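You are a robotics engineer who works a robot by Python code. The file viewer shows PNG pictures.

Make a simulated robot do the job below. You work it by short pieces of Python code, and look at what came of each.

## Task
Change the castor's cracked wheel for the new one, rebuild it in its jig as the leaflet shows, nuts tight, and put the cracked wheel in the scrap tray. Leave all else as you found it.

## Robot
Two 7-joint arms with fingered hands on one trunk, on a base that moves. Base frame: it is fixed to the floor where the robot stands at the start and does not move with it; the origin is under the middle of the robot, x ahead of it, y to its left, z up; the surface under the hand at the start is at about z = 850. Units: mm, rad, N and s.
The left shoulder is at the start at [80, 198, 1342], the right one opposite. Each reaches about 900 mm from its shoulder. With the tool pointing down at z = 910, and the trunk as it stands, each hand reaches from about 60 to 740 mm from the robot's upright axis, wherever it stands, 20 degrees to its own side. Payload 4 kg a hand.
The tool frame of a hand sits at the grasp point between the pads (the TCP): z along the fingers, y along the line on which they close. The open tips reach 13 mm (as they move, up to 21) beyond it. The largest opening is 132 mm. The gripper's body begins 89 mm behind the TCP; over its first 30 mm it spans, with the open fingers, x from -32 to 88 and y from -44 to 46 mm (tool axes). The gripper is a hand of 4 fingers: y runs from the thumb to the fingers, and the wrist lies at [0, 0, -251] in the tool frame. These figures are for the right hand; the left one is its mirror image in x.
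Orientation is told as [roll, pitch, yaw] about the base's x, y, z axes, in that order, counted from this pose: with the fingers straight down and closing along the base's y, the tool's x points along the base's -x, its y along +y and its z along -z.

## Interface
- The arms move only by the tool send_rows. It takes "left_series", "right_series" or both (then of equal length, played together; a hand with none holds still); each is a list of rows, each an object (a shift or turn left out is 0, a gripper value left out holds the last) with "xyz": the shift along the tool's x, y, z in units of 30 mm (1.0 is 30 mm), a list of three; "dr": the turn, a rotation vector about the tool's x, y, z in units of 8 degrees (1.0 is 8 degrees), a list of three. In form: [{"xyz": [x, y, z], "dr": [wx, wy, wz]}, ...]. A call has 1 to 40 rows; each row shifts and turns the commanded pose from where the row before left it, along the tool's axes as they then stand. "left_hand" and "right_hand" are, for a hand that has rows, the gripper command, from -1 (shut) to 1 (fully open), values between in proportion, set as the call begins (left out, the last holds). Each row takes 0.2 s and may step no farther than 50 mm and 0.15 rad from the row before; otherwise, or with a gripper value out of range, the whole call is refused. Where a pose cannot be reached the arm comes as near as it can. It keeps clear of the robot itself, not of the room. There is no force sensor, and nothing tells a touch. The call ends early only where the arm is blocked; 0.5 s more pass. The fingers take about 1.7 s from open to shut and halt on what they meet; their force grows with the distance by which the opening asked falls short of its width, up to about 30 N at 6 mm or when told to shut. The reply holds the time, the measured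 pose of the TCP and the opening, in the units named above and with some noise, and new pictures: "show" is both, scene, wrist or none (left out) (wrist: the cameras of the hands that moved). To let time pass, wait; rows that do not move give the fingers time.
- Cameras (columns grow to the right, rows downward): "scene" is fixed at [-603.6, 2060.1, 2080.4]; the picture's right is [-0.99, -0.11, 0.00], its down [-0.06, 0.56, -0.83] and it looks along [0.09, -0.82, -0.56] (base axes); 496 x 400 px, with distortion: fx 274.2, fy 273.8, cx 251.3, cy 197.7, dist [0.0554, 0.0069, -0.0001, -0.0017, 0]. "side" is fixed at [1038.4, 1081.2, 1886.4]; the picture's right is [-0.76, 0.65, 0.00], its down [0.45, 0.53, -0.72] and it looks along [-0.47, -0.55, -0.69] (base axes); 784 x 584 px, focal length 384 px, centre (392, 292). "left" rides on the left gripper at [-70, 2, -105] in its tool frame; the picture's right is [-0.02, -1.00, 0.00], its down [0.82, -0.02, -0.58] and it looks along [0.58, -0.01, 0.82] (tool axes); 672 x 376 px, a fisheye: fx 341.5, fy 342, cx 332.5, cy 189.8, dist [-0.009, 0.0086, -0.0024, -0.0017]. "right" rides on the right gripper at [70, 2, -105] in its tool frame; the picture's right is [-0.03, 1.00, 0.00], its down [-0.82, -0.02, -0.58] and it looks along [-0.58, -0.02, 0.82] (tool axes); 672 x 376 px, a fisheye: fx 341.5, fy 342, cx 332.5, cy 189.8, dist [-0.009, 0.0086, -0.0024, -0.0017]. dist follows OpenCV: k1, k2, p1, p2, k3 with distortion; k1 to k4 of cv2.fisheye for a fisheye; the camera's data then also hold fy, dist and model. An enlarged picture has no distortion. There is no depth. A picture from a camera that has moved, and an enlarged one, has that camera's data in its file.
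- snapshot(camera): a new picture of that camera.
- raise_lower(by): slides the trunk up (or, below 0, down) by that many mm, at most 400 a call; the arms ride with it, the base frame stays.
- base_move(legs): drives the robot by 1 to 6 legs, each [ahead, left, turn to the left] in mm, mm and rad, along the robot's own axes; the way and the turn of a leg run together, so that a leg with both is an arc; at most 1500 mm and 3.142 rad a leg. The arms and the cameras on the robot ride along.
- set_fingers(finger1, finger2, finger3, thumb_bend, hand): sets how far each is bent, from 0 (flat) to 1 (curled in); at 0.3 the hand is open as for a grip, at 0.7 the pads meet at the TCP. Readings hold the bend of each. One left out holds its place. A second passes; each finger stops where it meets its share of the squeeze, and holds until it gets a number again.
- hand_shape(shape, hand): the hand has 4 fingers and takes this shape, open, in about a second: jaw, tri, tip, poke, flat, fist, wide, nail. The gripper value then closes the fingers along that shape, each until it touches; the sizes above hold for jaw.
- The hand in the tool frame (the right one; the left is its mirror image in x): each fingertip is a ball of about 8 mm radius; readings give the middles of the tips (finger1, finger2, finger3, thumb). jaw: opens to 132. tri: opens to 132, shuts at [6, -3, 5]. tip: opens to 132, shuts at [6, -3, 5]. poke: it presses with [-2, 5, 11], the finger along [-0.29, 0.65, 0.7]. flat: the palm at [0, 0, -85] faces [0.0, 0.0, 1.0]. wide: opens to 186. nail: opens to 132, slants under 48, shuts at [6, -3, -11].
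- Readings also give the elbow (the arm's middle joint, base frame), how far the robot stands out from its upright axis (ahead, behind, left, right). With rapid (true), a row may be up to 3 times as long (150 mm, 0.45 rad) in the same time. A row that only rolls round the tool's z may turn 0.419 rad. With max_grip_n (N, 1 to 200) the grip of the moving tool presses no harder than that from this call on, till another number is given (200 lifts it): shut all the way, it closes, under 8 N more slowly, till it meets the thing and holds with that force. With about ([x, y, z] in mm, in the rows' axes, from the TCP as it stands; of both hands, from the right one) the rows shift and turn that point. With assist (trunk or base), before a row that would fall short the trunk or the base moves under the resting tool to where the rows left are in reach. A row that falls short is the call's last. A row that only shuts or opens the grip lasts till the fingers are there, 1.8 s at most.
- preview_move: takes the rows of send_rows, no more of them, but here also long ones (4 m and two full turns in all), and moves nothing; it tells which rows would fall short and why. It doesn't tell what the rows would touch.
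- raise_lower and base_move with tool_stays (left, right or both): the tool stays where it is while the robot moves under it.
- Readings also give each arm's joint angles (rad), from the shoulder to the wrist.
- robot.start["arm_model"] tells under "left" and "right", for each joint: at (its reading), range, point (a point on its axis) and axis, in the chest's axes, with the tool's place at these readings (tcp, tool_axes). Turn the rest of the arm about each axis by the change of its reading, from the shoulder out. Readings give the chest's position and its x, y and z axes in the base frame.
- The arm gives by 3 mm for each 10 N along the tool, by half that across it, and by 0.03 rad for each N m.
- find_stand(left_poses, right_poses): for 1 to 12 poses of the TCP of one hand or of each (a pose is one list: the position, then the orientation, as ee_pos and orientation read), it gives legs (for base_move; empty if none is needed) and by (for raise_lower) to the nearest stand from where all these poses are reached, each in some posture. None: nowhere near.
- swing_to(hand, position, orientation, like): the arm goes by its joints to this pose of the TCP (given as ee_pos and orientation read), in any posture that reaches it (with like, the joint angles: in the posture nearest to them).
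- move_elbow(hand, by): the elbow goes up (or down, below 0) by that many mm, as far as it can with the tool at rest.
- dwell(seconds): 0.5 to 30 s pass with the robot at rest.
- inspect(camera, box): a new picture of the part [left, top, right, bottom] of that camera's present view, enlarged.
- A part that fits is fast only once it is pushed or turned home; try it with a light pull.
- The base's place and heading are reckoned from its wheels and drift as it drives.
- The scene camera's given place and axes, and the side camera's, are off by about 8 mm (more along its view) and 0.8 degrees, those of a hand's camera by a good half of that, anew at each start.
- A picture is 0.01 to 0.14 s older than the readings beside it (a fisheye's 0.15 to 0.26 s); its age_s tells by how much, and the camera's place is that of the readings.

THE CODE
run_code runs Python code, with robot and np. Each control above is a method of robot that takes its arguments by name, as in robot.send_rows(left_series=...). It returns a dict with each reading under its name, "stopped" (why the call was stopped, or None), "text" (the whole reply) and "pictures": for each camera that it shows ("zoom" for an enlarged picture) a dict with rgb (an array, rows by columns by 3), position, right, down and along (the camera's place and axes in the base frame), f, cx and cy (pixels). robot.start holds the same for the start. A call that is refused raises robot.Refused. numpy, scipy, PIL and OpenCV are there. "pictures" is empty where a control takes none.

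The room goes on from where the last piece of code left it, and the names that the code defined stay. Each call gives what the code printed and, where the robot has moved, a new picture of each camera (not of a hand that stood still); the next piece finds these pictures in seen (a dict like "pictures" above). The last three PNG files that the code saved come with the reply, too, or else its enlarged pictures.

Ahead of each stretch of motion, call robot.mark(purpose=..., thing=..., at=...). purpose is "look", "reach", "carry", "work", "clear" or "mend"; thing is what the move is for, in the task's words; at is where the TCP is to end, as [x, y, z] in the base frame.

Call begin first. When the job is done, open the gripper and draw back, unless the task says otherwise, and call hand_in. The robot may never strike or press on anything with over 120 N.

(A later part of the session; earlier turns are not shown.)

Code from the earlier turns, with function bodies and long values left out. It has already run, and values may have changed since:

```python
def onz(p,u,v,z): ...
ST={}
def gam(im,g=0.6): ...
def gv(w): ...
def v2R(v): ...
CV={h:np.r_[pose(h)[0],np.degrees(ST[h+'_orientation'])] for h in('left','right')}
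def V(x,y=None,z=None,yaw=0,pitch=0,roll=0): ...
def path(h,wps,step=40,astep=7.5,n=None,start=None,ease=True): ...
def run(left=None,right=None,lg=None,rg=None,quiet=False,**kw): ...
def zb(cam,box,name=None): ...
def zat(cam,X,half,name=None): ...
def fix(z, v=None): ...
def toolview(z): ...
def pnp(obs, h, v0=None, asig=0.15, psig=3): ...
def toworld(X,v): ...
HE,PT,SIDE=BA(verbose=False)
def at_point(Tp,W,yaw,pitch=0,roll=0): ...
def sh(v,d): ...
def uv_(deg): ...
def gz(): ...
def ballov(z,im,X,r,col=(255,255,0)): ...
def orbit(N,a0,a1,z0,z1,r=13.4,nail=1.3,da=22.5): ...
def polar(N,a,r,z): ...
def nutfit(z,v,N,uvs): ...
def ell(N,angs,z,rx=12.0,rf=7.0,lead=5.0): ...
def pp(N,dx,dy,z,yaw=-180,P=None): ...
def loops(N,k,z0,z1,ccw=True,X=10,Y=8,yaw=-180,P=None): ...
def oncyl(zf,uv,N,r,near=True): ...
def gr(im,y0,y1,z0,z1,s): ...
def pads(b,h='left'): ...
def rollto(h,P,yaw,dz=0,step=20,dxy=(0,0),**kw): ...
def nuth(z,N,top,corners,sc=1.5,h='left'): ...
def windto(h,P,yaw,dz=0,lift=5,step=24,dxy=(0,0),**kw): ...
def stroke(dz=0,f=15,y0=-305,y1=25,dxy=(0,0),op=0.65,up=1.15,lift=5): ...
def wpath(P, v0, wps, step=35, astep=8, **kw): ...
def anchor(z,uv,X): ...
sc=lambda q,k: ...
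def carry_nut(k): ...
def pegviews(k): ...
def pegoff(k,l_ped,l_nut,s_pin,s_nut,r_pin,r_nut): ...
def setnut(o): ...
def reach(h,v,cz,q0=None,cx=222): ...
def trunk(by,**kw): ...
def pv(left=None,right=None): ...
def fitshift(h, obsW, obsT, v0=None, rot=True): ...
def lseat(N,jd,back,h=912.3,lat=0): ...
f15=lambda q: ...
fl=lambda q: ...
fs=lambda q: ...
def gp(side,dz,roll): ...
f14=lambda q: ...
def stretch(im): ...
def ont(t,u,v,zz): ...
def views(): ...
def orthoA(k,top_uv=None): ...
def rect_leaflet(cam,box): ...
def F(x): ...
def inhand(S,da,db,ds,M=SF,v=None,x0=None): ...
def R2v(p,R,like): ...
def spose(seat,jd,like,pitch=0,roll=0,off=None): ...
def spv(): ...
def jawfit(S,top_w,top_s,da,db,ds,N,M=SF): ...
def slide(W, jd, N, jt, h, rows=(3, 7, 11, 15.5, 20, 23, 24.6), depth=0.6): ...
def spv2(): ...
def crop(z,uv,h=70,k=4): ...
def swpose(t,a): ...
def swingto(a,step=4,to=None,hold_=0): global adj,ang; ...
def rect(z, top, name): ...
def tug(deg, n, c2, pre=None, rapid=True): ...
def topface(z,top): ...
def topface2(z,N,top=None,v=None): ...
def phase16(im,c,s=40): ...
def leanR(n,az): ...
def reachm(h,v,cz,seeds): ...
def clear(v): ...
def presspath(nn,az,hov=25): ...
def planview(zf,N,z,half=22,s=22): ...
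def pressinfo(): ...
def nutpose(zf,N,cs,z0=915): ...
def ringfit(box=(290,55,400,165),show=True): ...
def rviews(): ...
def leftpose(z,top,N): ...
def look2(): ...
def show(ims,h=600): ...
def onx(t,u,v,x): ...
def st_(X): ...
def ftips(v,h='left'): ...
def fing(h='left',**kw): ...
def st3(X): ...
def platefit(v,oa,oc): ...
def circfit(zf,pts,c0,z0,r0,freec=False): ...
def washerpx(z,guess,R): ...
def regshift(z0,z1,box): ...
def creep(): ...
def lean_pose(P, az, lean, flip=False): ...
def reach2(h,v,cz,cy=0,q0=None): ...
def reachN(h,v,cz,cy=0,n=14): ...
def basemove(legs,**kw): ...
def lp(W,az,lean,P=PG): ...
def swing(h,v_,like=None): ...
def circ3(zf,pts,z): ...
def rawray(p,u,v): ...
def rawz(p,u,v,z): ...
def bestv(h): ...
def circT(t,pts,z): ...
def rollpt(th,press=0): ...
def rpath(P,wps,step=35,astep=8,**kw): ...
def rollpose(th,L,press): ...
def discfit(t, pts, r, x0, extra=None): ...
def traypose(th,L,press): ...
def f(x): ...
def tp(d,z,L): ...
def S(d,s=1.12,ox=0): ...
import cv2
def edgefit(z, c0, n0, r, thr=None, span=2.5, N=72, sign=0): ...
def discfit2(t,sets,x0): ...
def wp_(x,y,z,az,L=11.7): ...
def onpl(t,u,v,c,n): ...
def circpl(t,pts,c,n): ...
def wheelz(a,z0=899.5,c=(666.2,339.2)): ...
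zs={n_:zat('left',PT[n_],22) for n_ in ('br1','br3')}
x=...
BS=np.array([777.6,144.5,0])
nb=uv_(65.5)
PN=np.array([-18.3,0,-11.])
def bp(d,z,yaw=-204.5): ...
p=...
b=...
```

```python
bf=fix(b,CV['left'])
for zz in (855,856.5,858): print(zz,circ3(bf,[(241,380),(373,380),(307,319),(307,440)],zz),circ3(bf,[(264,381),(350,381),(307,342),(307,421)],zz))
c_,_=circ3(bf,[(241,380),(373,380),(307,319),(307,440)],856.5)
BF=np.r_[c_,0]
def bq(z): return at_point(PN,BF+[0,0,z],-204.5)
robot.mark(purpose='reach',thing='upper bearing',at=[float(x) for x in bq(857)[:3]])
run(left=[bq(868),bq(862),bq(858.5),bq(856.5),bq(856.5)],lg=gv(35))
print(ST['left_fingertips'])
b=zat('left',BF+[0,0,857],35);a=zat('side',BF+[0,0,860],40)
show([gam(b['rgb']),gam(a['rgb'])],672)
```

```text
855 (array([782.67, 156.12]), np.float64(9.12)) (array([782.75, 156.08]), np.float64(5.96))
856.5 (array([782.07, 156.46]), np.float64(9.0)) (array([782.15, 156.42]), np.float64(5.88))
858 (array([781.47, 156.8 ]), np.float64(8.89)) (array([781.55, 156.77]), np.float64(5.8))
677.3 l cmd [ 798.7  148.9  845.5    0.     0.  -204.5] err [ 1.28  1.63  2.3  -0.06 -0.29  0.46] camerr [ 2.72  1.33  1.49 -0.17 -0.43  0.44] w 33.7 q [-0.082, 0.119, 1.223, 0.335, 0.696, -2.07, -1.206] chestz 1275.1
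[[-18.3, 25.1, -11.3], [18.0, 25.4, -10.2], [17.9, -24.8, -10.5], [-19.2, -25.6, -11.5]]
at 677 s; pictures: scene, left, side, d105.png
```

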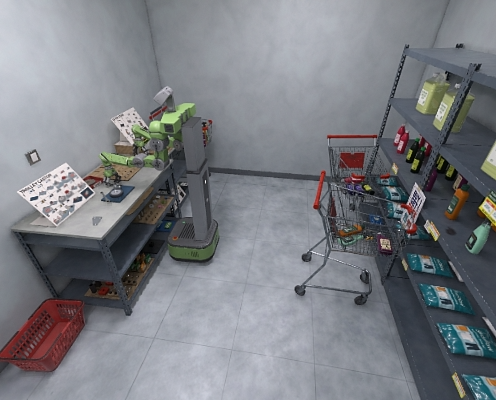

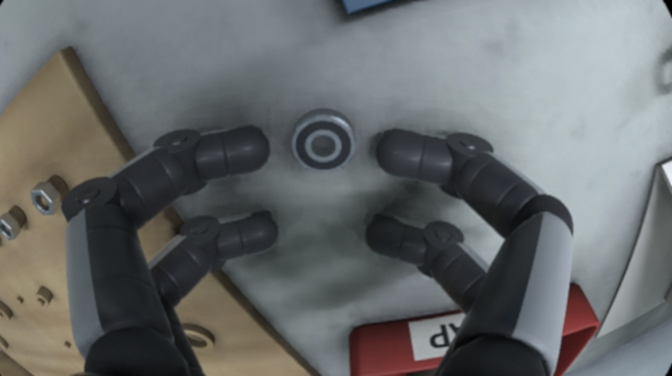

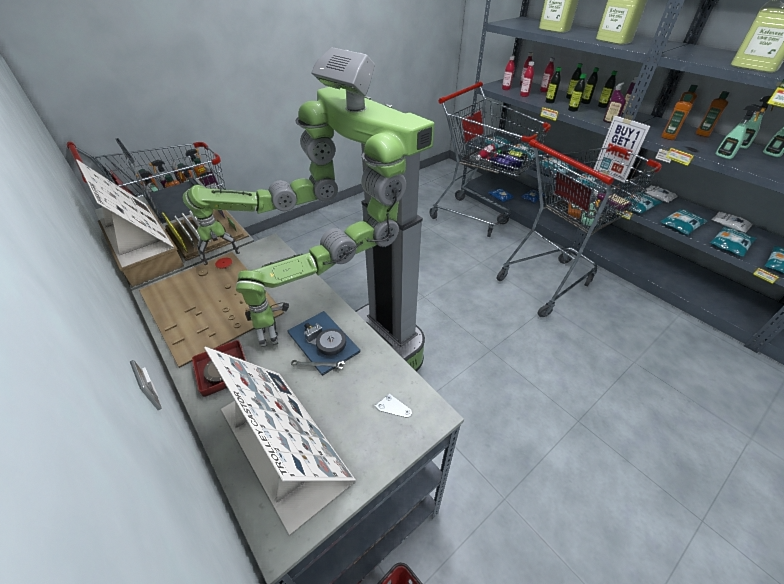

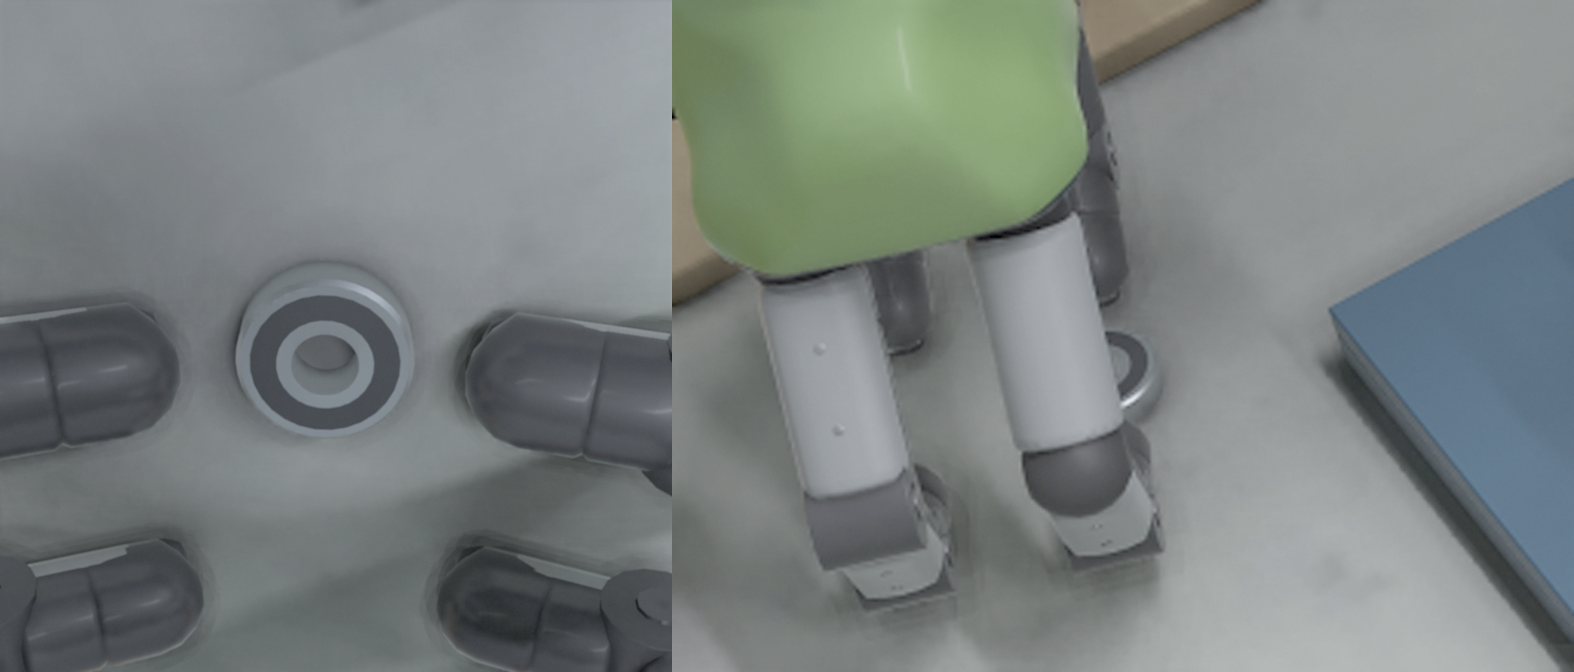

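```python
t=toolview(b)
for zz in (-11,-10,-9,-8): print(zz,circT(t,[(250,363),(400,363),(325,295),(325,430)],zz))
v0=CV['left'].copy()
robot.mark(purpose='carry',thing='upper bearing',at=[684.,332.,900.])
run(left=[v0],lg=-1,max_grip_n=5)
print(ST['left_fingertips'])
b0=zat('left',BF+[0,0,857],35)
run(left=[sh(v0,[0,0,d_]) for d_ in (4,12,20,26,26)])
print(ST['left_fingertips'])
b=zat('left',toworld(PN,CV['left']),35);a=zat('side',toworld(PN,CV['left']),40)
show([gam(b0['rgb']),gam(b['rgb']),gam(a['rgb'])],550)
```

```text
-11 (array([-20.44,  -0.76]), np.float64(8.92))
-10 (array([-19.9 ,  -0.75]), np.float64(9.01))
-9 (array([-19.36,  -0.73]), np.float64(9.11))
-8 (array([-18.83,  -0.71]), np.float64(9.2))
678.8 l cmd [ 798.7  148.9  845.5    0.     0.  -204.5] err [ 1.38  1.63  2.1  -0.17 -0.4   0.34] camerr [ 2.76  1.24  1.34 -0.16 -0.46  0.44] w 10.7 q [-0.082, 0.119, 1.223, 0.335, 0.696, -2.07, -1.206] chestz 1275.1
[[-17.7, 16.5, -11.3], [18.5, 7.2, -9.1], [18.4, -6.7, -10.0], [-18.5, -18.8, -10.6]]
680.0 l cmd [ 798.7  148.9  871.5    0.     0.  -204.5] err [ 3.08  1.23  2.1  -0.06 -0.34  0.4 ] camerr [ 4.51  0.29  1.7  -0.11 -0.33  0.38] w 8.1 q [-0.082, 0.119, 1.29, 0.312, 0.735, -2.136, -1.168] chestz 1275.1
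[[-18.3, 14.8, -11.2], [17.9, 6.2, -11.5], [18.2, -6.2, -11.9], [-19.2, -16.5, -10.1]]
at 680 s; pictures: scene, left, side, d106.png
```

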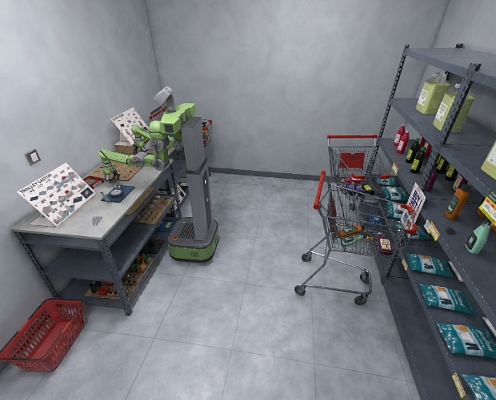

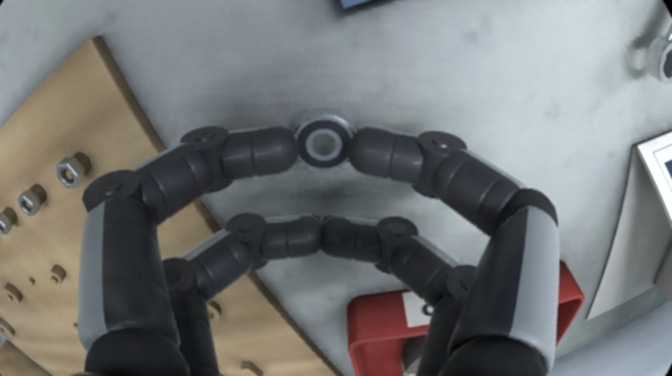

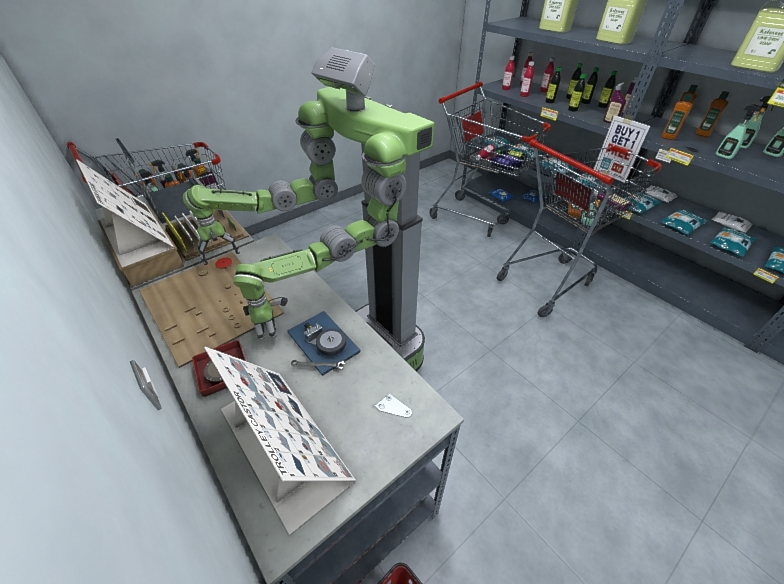

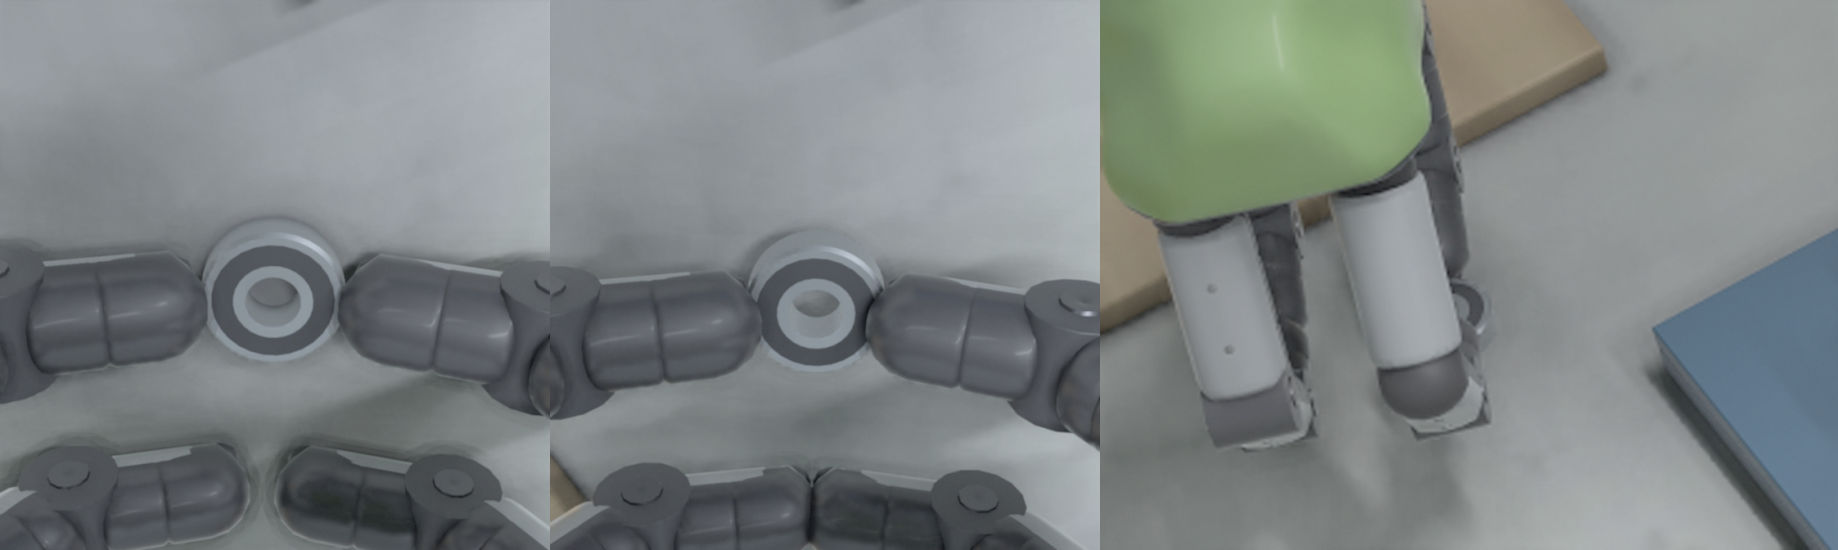

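```python
def bearing_inhand(c0=(-19.3,-.7,-9),n0=(0,0,1.)):
    z_=zb('left',[290,110,355,175]);t=toolview(z_);c1=np.array(c0,float);n1=np.array(n0,float)
    for it in range(3):
        o_=edgefit(t,c1,n1,9.02,sign=1,span=1.3,thr=1.2);i_=edgefit(t,c1,n1,5.88,sign=-1,span=1.3,thr=1.2)
        o_=[q for q in o_ if abs(q[0]-np.mean(np.array(i_)[:,0]))<0.8*np.ptp(np.array(o_)[:,0])/2]
        c1,n1,e=discfit2(t,[(o_,9.02,0),(i_,5.88,0)],np.r_[c1,-n1[1],n1[0]])
    print('bearing top',c1,n1,e,len(o_),len(i_));return z_,c1,n1
z_,cb,nb_=bearing_inhand()
show([gam(z_['rgb'])],672)
```

```text
bearing top [-19.22  -0.85  -7.82] [0.017 0.017 1.   ] 0.03 41 72
at 680 s; pictures: d107.png
```

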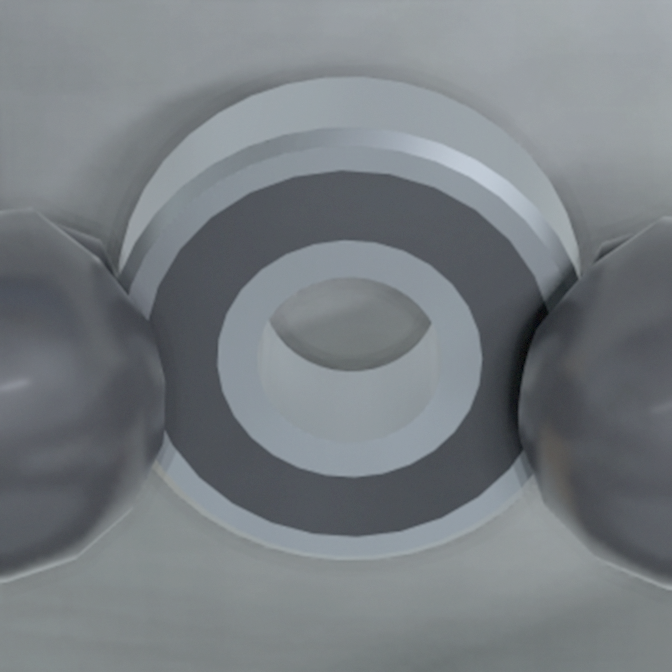

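```python
PB=cb+[0,0,7.]
p=wpath(PB,CV['left'],[V(770,178,915,-210),V(720,262,948,-232),V(676,328,940,-249),V(665.0,339.5,924,-252)],step=34)
if pv(left=p):
    robot.mark(purpose='carry',thing='upper bearing',at=[float(x) for x in at_point(PB,[666.3,339.3,901],-252)[:3]])
    run(left=p+[p[-1]]*2)
    print(ST['left_fingertips'])
    z_,cb,nb_=bearing_inhand(cb)
    b=zb('left',[200,60,450,376]);a=zat('side',[666,339,915],45)
    show([gam(z_['rgb']),gam(b['rgb']),gam(a['rgb'])],550)
```

```text
every row is in reach
682.5 l cmd [ 670.1  321.   923.2    0.     0.  -252. ] err [ 1.77  0.24  4.32  0.06 -0.17  0.12] camerr [ 2.7   1.18  3.09  0.04 -0.27  0.11] w 8.0 q [0.342, -0.45, 1.623, 0.806, 1.066, -2.606, -2.096] chestz 1275.3
[[-18.3, 14.8, -11.2], [17.9, 6.2, -11.5], [18.2, -6.2, -11.9], [-19.2, -16.5, -10.1]]
bearing top [-19.18  -0.97  -7.42] [0.012 0.025 1.   ] 0.01 41 72
at 683 s; pictures: scene, left, side, d108.png
```

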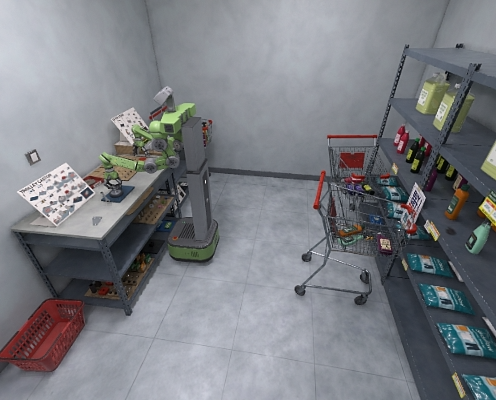

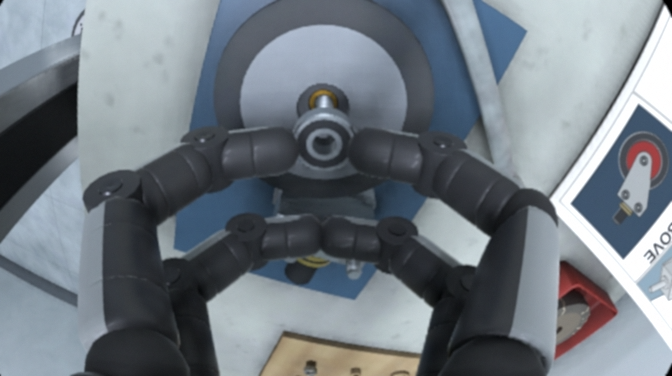

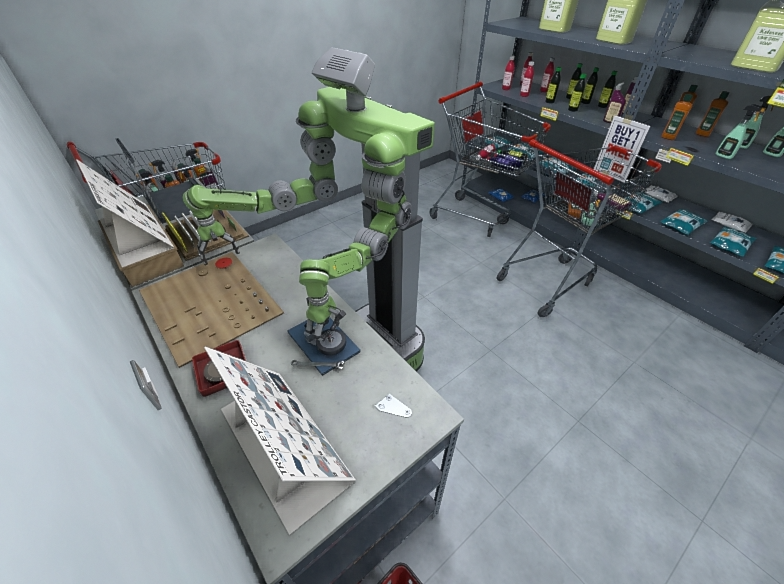

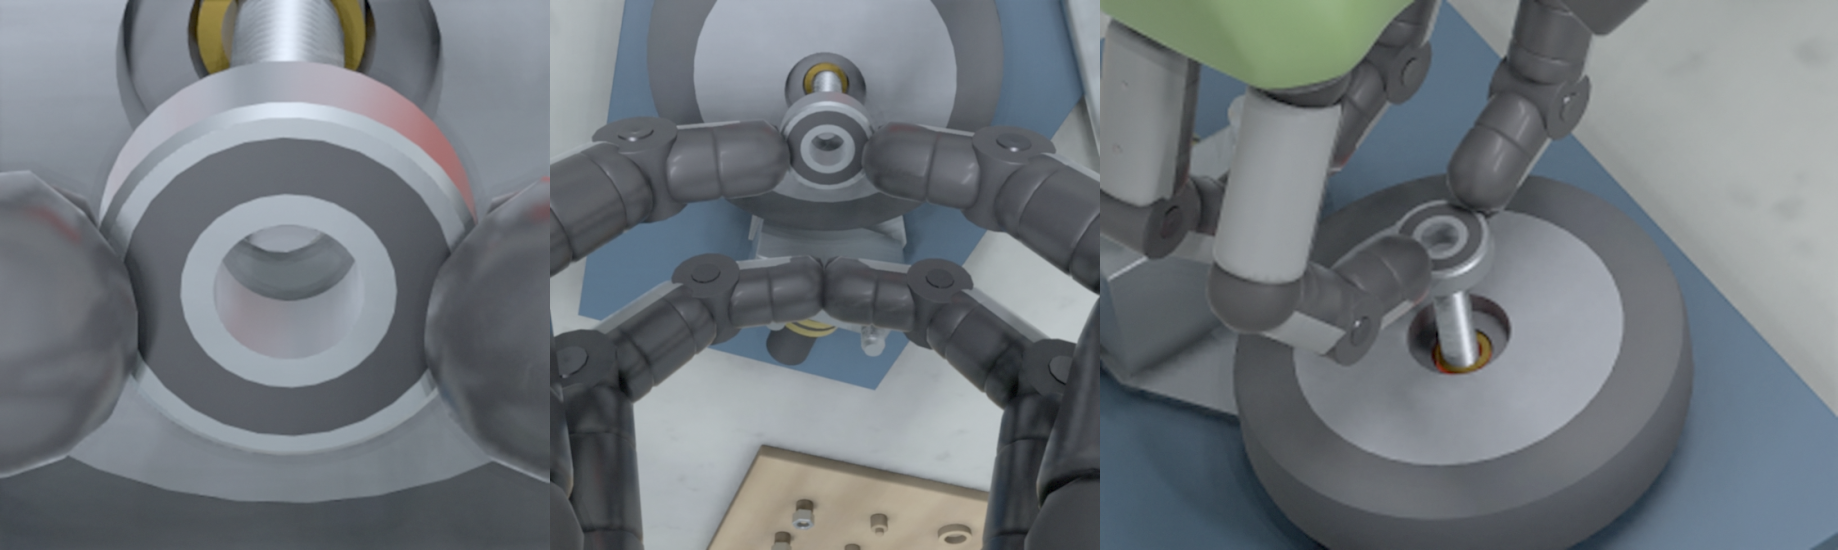

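```python
zw=zb('left',[230,10,420,200]);t=toolview(zw)
c0=np.array([-19.2,-1,27.]);n0=np.array([0,0,1.])
h_=edgefit(t,c0,n0,35.8,sign=-1,span=4,thr=2)
im=zw['rgb'].copy()
h_=[q for q in h_ if q[1]<380 or (q[1]>540)]
for q in h_: cv2.circle(im,(int(q[0]),int(q[1])),2,(255,0,0),-1)
cw,nw,e=discfit2(t,[(h_,35.8,0)],np.r_[c0,0,0]);print('wheel',cw,nw,e,len(h_))
for zz in (cw[2]-1,cw[2],cw[2]+1): print(zz,circT(t,h_,zz))
t2=toolview(z_);s_=672/550
zt=cw[2]-20.6
print('bolt top z',zt,circT(t2,[(u*s_,v*s_) for u,v in [(245,239),(265,249),(286,252),(307,248),(326,236)]],zt), ont(t2,286*s_,252*s_,zt))
print('bore low',circT(t2,[(u*s_,v*s_) for u,v in [(222,262),(250,289),(288,299),(325,290),(355,262)]],cb[2]+7))
show([im],672)
```

```text
wheel [-17.65   0.5   28.25] [0.005 0.004 1.   ] 0.04 49
27.25 (array([-17.95,   0.47]), np.float64(35.61))
28.25 (array([-17.55,   0.5 ]), np.float64(35.88))
29.25 (array([-17.15,   0.52]), np.float64(36.14))
bolt top z 7.649999999999999 (array([-17.7 ,  -0.32]), np.float64(3.66)) [-14.051  -0.543   7.65 ]
bore low (array([-19.38,  -0.77]), np.float64(4.28))
at 683 s; pictures: d109.png
```

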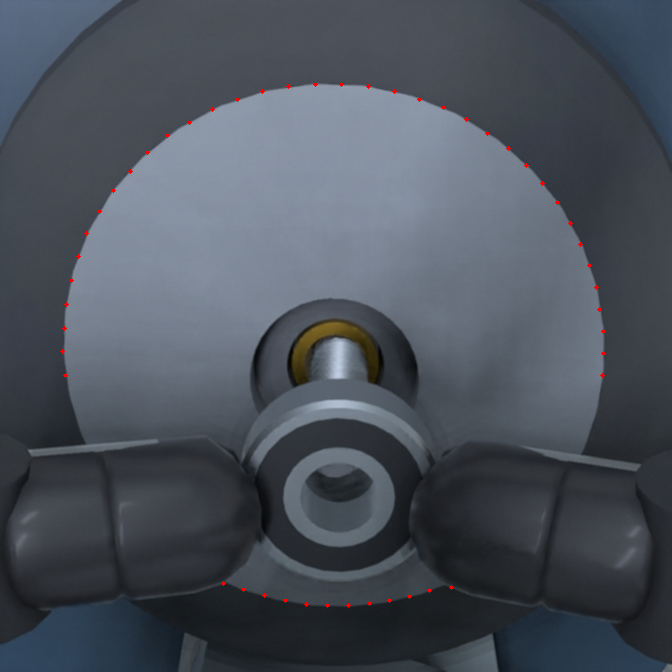

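```python
def tsh(h,d,v=None):
    v=CV[h] if v is None else v
    return sh(v,v2R(v)@np.asarray(d,float))
v0=tsh('left',[1.9,0.4,0])
run(left=[sh(v0,[0,0,-2]),sh(v0,[0,0,-6]),sh(v0,[0,0,-6])])
z_,cb,nb_=bearing_inhand(cb)
def wheel_intool(c0):
    zw=zb('left',[220,10,430,220]);t=toolview(zw);c0=np.array(c0,float)
    for sp in (4,1.5):
        h_=edgefit(t,c0,[0,0,1.],35.8,sign=-1,span=sp,thr=2);h_=[q for q in h_ if abs(ont(t,*q,c0[2])[1]-c0[1])<12 or ont(t,*q,c0[2])[0]<c0[0]-3]
        c0,nw,e=discfit2(t,[(h_,35.8,0)],np.r_[c0,0,0])
    print('wheel',c0,nw,e,len(h_));return c0
cw=wheel_intool([-19.5,0,22])
show([gam(z_['rgb'])],672)
```

```text
683.2 l cmd [ 670.3  319.   917.2    0.     0.  -252. ] err [ 1.96  0.37  4.82  0.06 -0.17  0.12] camerr [ 3.35 -0.56  3.94  0.03 -0.31  0.24] w 8.0 q [0.335, -0.443, 1.588, 0.841, 1.082, -2.625, -2.072] chestz 1272.7
bearing top [-19.18  -0.98  -7.43] [0.011 0.026 1.   ] 0.03 41 72
wheel [-19.23  -0.17  25.57] [0.005 0.002 1.   ] 0.05 42
at 683 s; pictures: scene, left, side, d110.png
```

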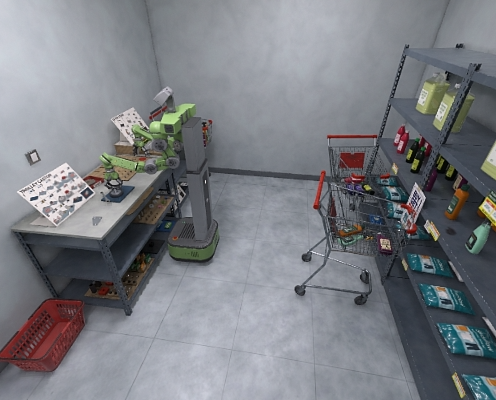

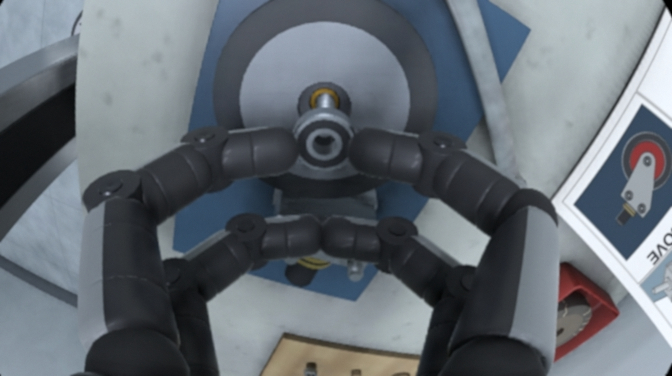

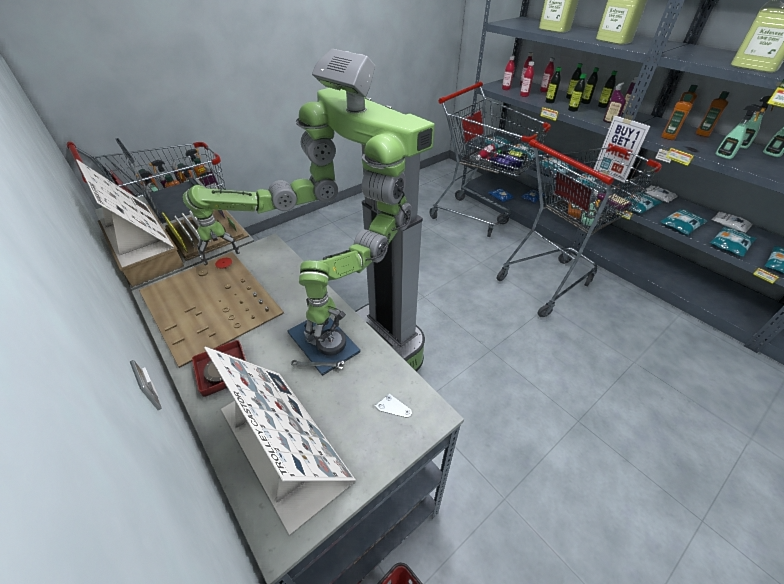

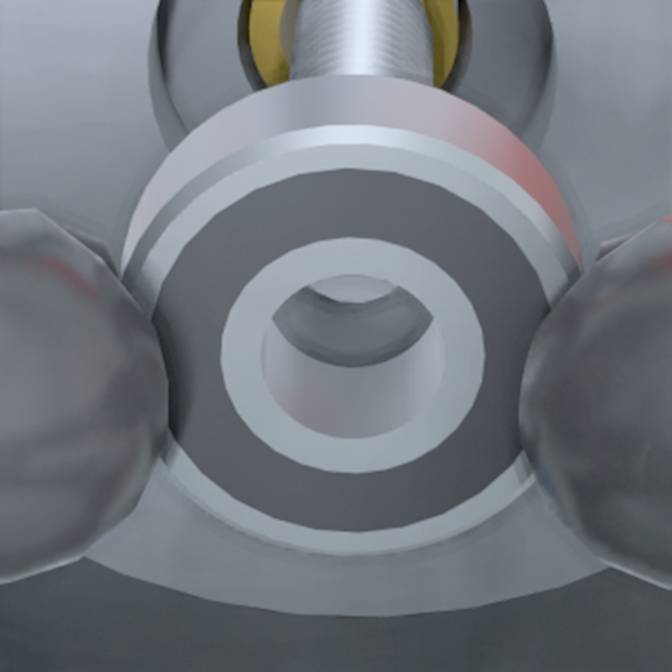

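```python
v0=tsh('left',[0.3,0,0])
run(left=[sh(v0,[0,0,-d_]) for d_ in (2,4,6,8,8,8)])
z_,cb,nb_=bearing_inhand(cb)
cw=wheel_intool([-19.5,0,14.5])
show([gam(z_['rgb'])],672)
```

```text
684.5 l cmd [ 670.4  318.7  909.2    0.     0.  -252. ] err [ 0.17 -1.24  5.52  0.06 -0.17  0.12] camerr [ 2.39 -1.65  3.71  0.01 -0.33  0.18] w 7.4 q [0.332, -0.45, 1.562, 0.866, 1.065, -2.604, -2.086] chestz 1272.8
bearing top [-19.09  -0.91  -7.29] [-0.147  0.002  0.989] 0.04 42 72
wheel [-20.43  -2.16  14.7 ] [-0.001  0.001  1.   ] 0.03 42
at 685 s; pictures: scene, left, side, d111.png
```

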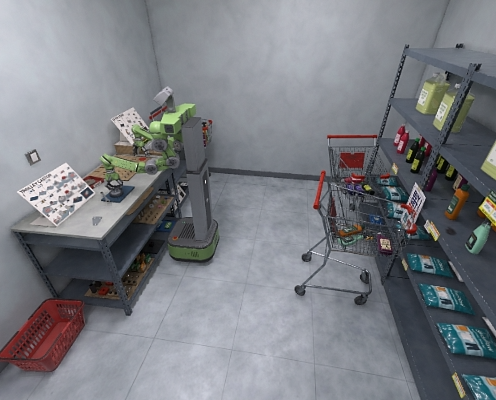

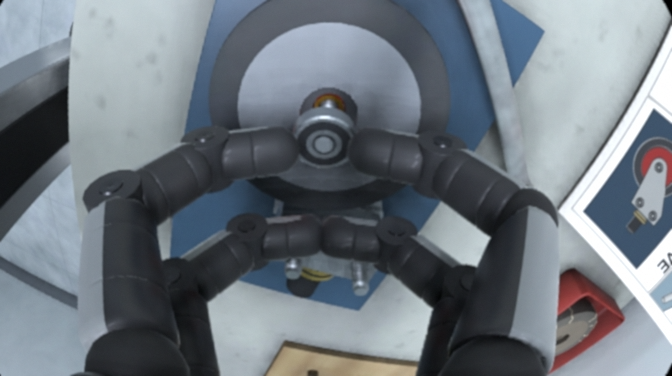

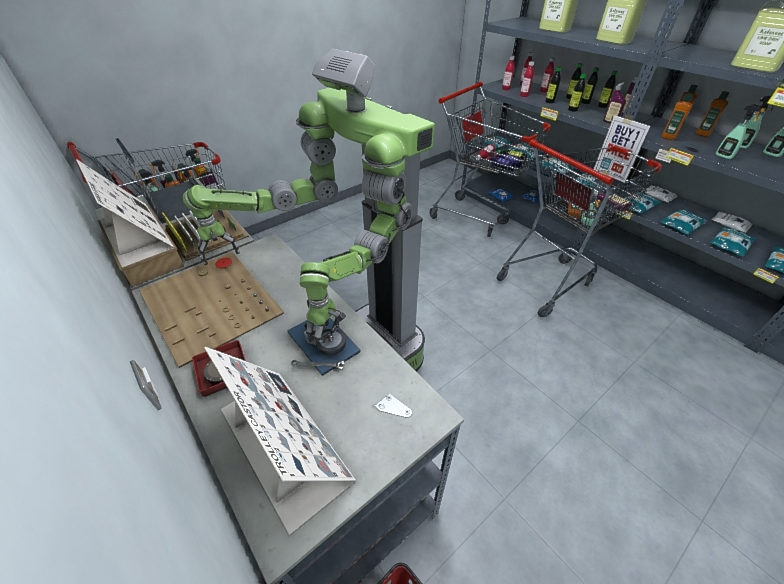

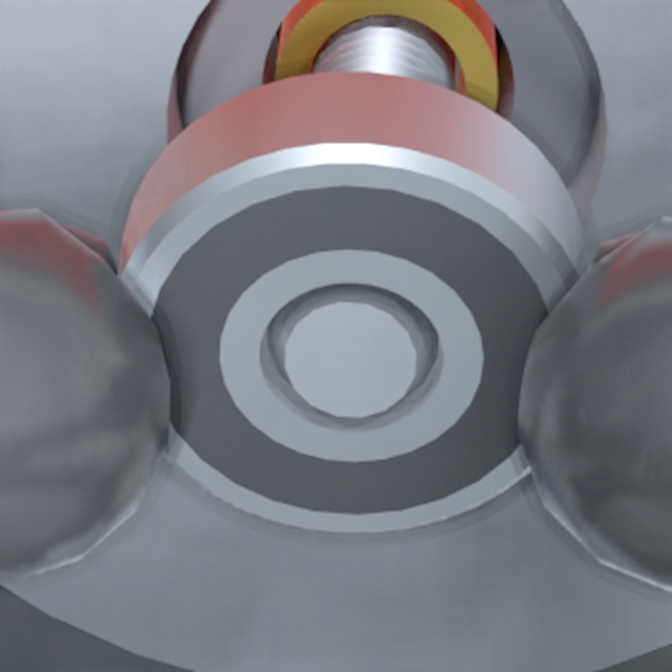

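```python
v0=tsh('left',[-1.0,-1.1,0])
run(left=[sh(v0,[0,0,-d_]) for d_ in (1,3.5,6.5,9.5,12.5,15,15,15)])
z_,cb,nb_=bearing_inhand(cb,nb_)
cw=wheel_intool([-19.5,-1,0])
a=zat('side',[666,339,905],40)
show([gam(z_['rgb']),gam(a['rgb'])],672)
```

```text
686.2 l cmd [ 671.2  320.   894.2    0.     0.  -252. ] err [ 1.83 -0.43  2.52  0.06 -0.17  0.12] camerr [ 3.52  0.26  2.63  0.05 -0.24  0.16] w 7.1 q [0.337, -0.435, 1.492, 0.899, 1.025, -2.555, -2.131] chestz 1272.8
bearing top [-19.36  -1.14  -7.5 ] [-0.124  0.011  0.992] 0.05 33 72
wheel [-18.68  -0.68  -1.19] [0.003 0.004 1.   ] 0.03 36
at 686 s; pictures: scene, left, side, d112.png
```

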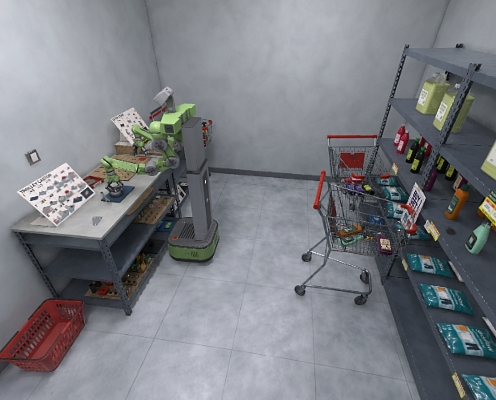

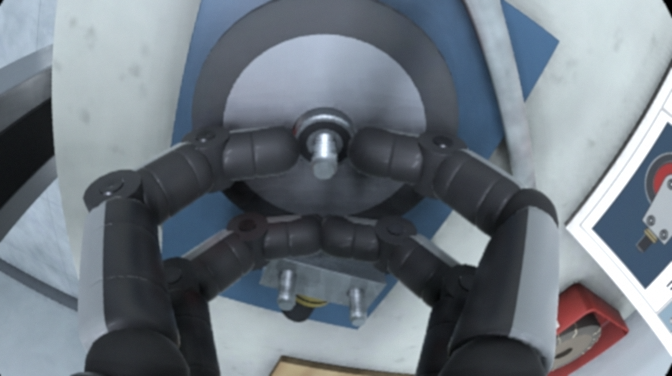

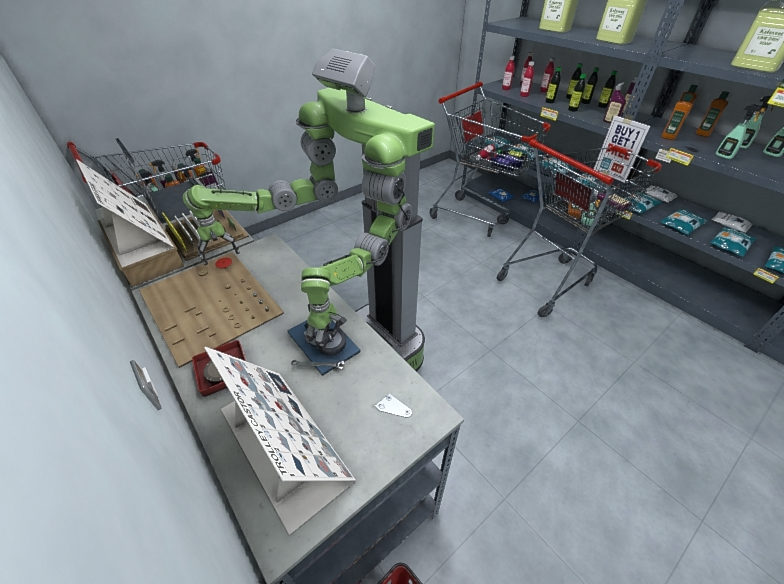

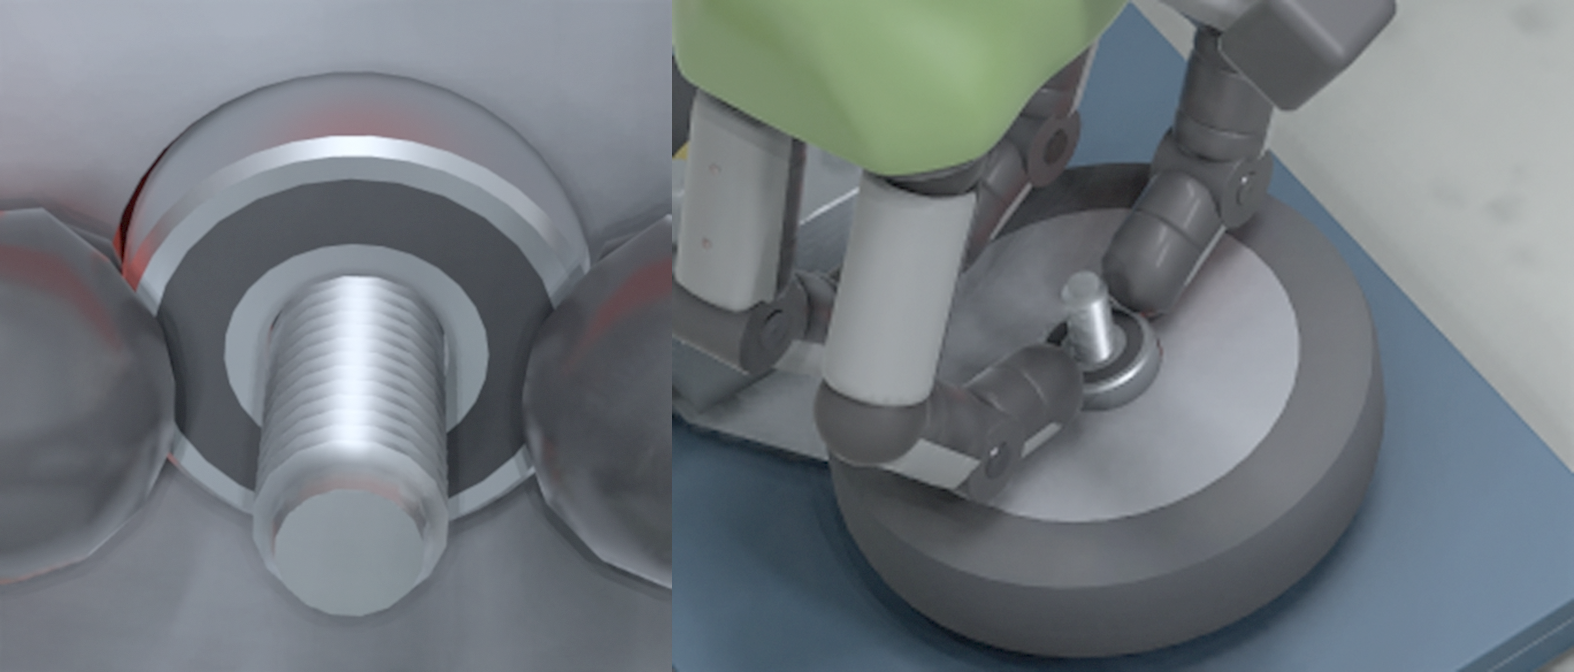

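```python
robot.mark(purpose='clear',thing='upper bearing',at=[float(x) for x in sh(CV['left'],[0,0,3])[:3]])
v0=CV['left'].copy()
run(left=[sh(v0,[0,0,.5]),sh(v0,[0,0,1.5]),sh(v0,[0,0,2.5]),sh(v0,[0,0,3]),sh(v0,[0,0,3])],lg=gv(27),max_grip_n=14)
print(ST['left_fingertips'])
z_=zb('left',[285,100,360,175]);a=zat('side',[666,339,905],40)
show([gam(z_['rgb']),gam(a['rgb'])],672)
```

```text
688.4 l cmd [ 671.2  320.   897.2    0.     0.  -252. ] err [ 0.63  0.67  4.92  0.06 -0.17  0.12] camerr [ 2.65 -0.12  4.62 -0.03 -0.33  0.18] w 26.1 q [0.335, -0.436, 1.51, 0.888, 1.033, -2.567, -2.121] chestz 1272.8
[[-18.3, 21.2, -10.7], [18.6, 20.6, -11.1], [17.2, -21.6, -9.4], [-19.1, -22.2, -10.3]]
at 688 s; pictures: scene, left, side, d113.png
```

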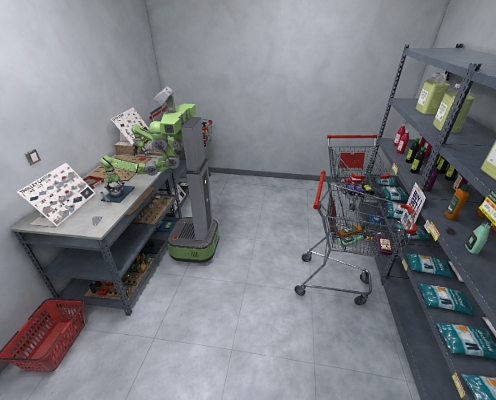

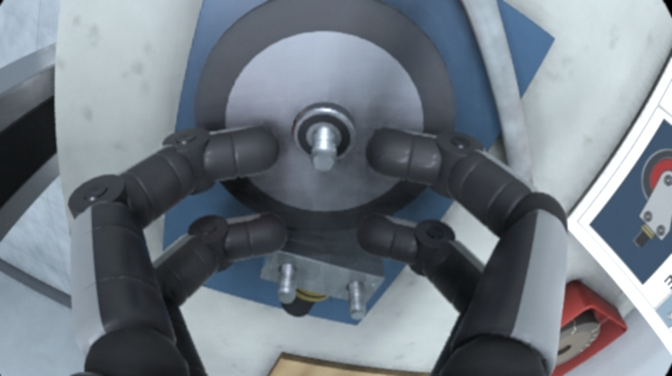

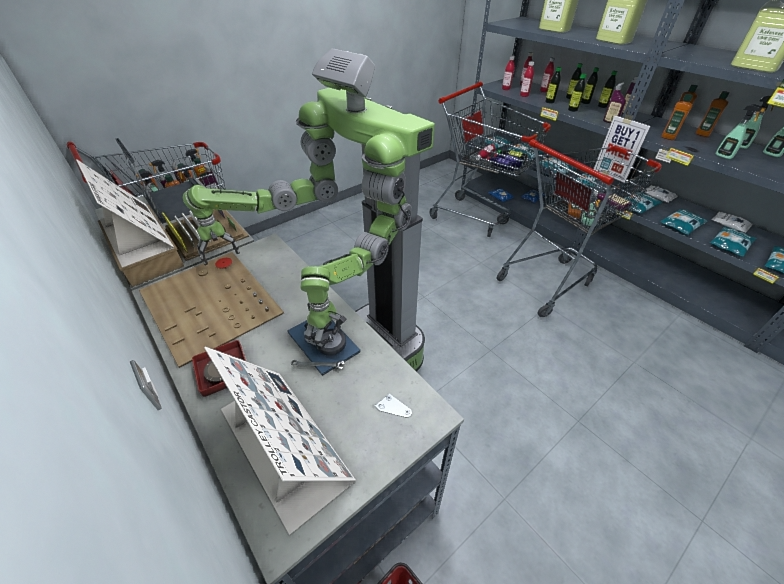

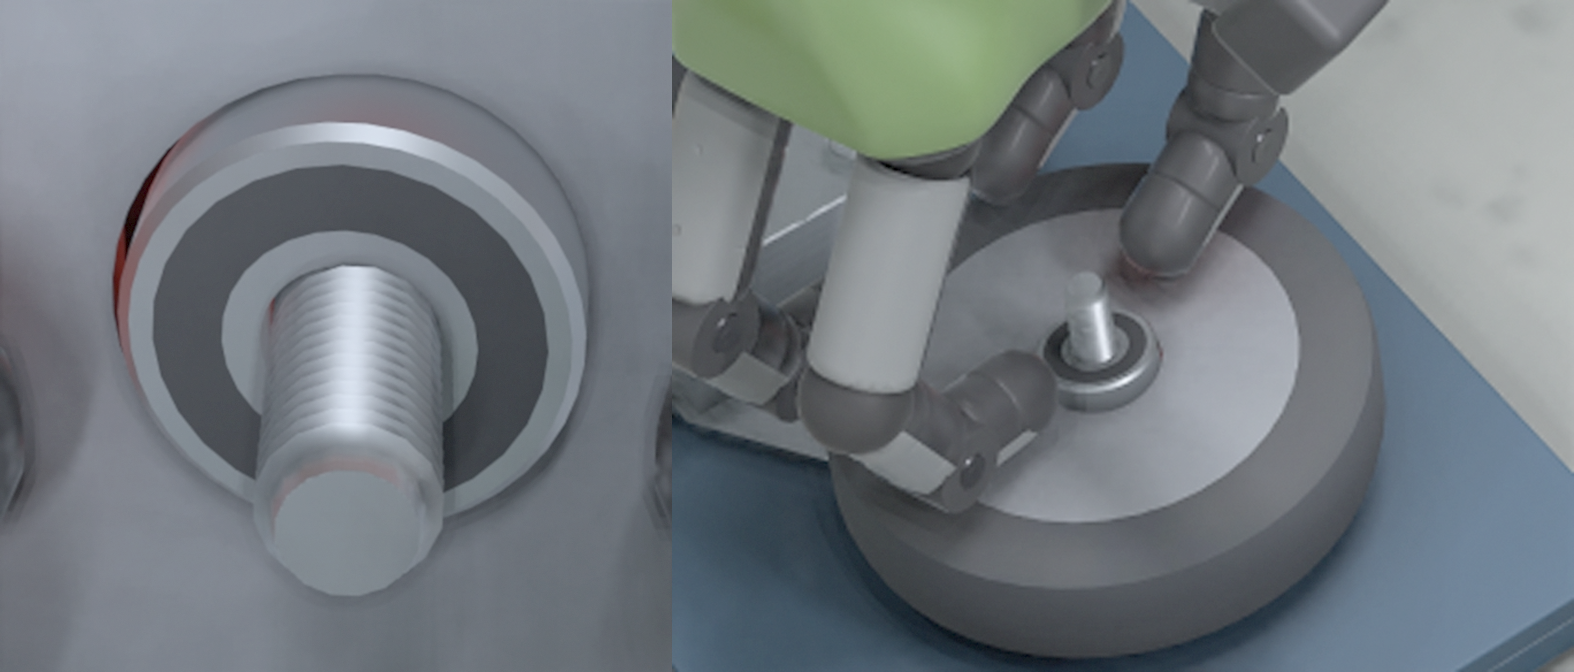

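```python
cw=wheel_intool([-19.5,-1,3.5])
t=toolview(z_)
o_=[(152,330),(175,250),(240,192),(347,165),(450,193),(520,255),(548,340),(535,410),(495,465),(165,400),(200,452)]
i_=[(222,335),(245,275),(290,243),(347,231),(410,246),(460,290),(478,345),(465,395),(235,385)]
cb,nb_,e=discfit2(t,[(o_,9.02,0),(i_,5.88,0)],np.r_[-19,-1,-2,0,0]);print('top',cb,nb_,e,'bottom',cb+7*nb_)
print('recess',circT(t,[(113,280),(135,195),(200,122),(345,73),(480,112),(560,195),(590,290)],cw[2]))
print('bolt',circT(t,[(273,535),(424,533),(348,470),(348,597)],cw[2]-20.6))
```

```text
wheel [-19.07  -0.52   2.38] [ 0.008 -0.     1.   ] 0.03 42
top [-19.92  -0.73  -4.13] [-0.038 -0.028  0.999] 0.03 bottom [-20.184  -0.929   2.862]
recess (array([-19.01,  -0.63]), np.float64(11.39))
bolt (array([-18.57,  -1.05]), np.float64(3.08))
at 688 s; pictures: 2513_zoom.png
```

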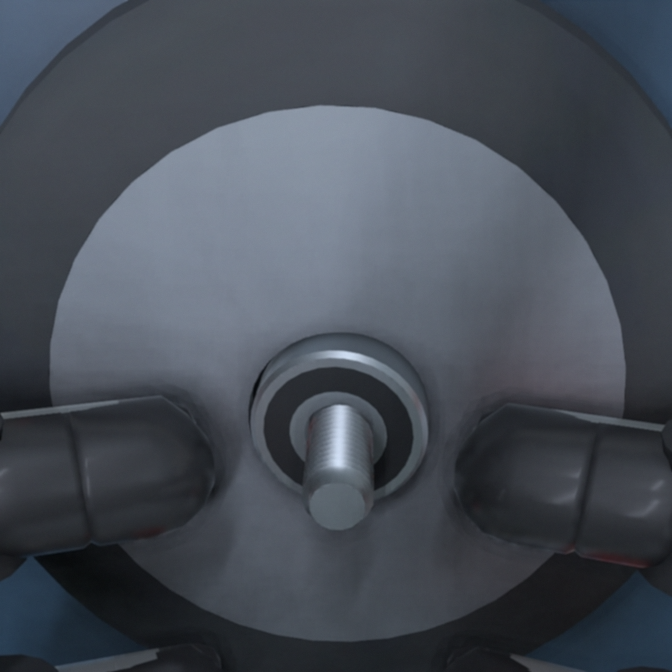

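```python
v0=CV['left'].copy();th=np.array([-18.8,-21.8,-10.3]);u_=np.array([-.72,-.69,0]);cb0=np.array([-19.9,-.75,-10.3])
def nud(r,dz=0): return tsh('left',cb0+u_*r-th+[0,0,dz],v0)
robot.mark(purpose='work',thing='upper bearing',at=[float(x) for x in nud(14.5)[:3]])
run(left=[tsh('left',[-8,2,0],v0),nud(19),nud(16.5),nud(15.3,.3),nud(14.5,.6),nud(14.5,.6),nud(14.5,.6)])
z_=zb('left',[240,95,360,215]);a=zat('side',[666,339,905],40)
show([gam(z_['rgb']),gam(a['rgb'])],672)
```

```text
689.9 l cmd [ 657.1  327.6  896.6    0.     0.  -252. ] err [ 0.    1.4   2.02  0.06 -0.17  0.12] camerr [ 2.96  1.19  2.44 -0.06 -0.31  0.18] w 26.1 q [0.37, -0.489, 1.522, 0.932, 1.038, -2.573, -2.15] chestz 1272.8
at 690 s; pictures: scene, left, side, d114.png
```

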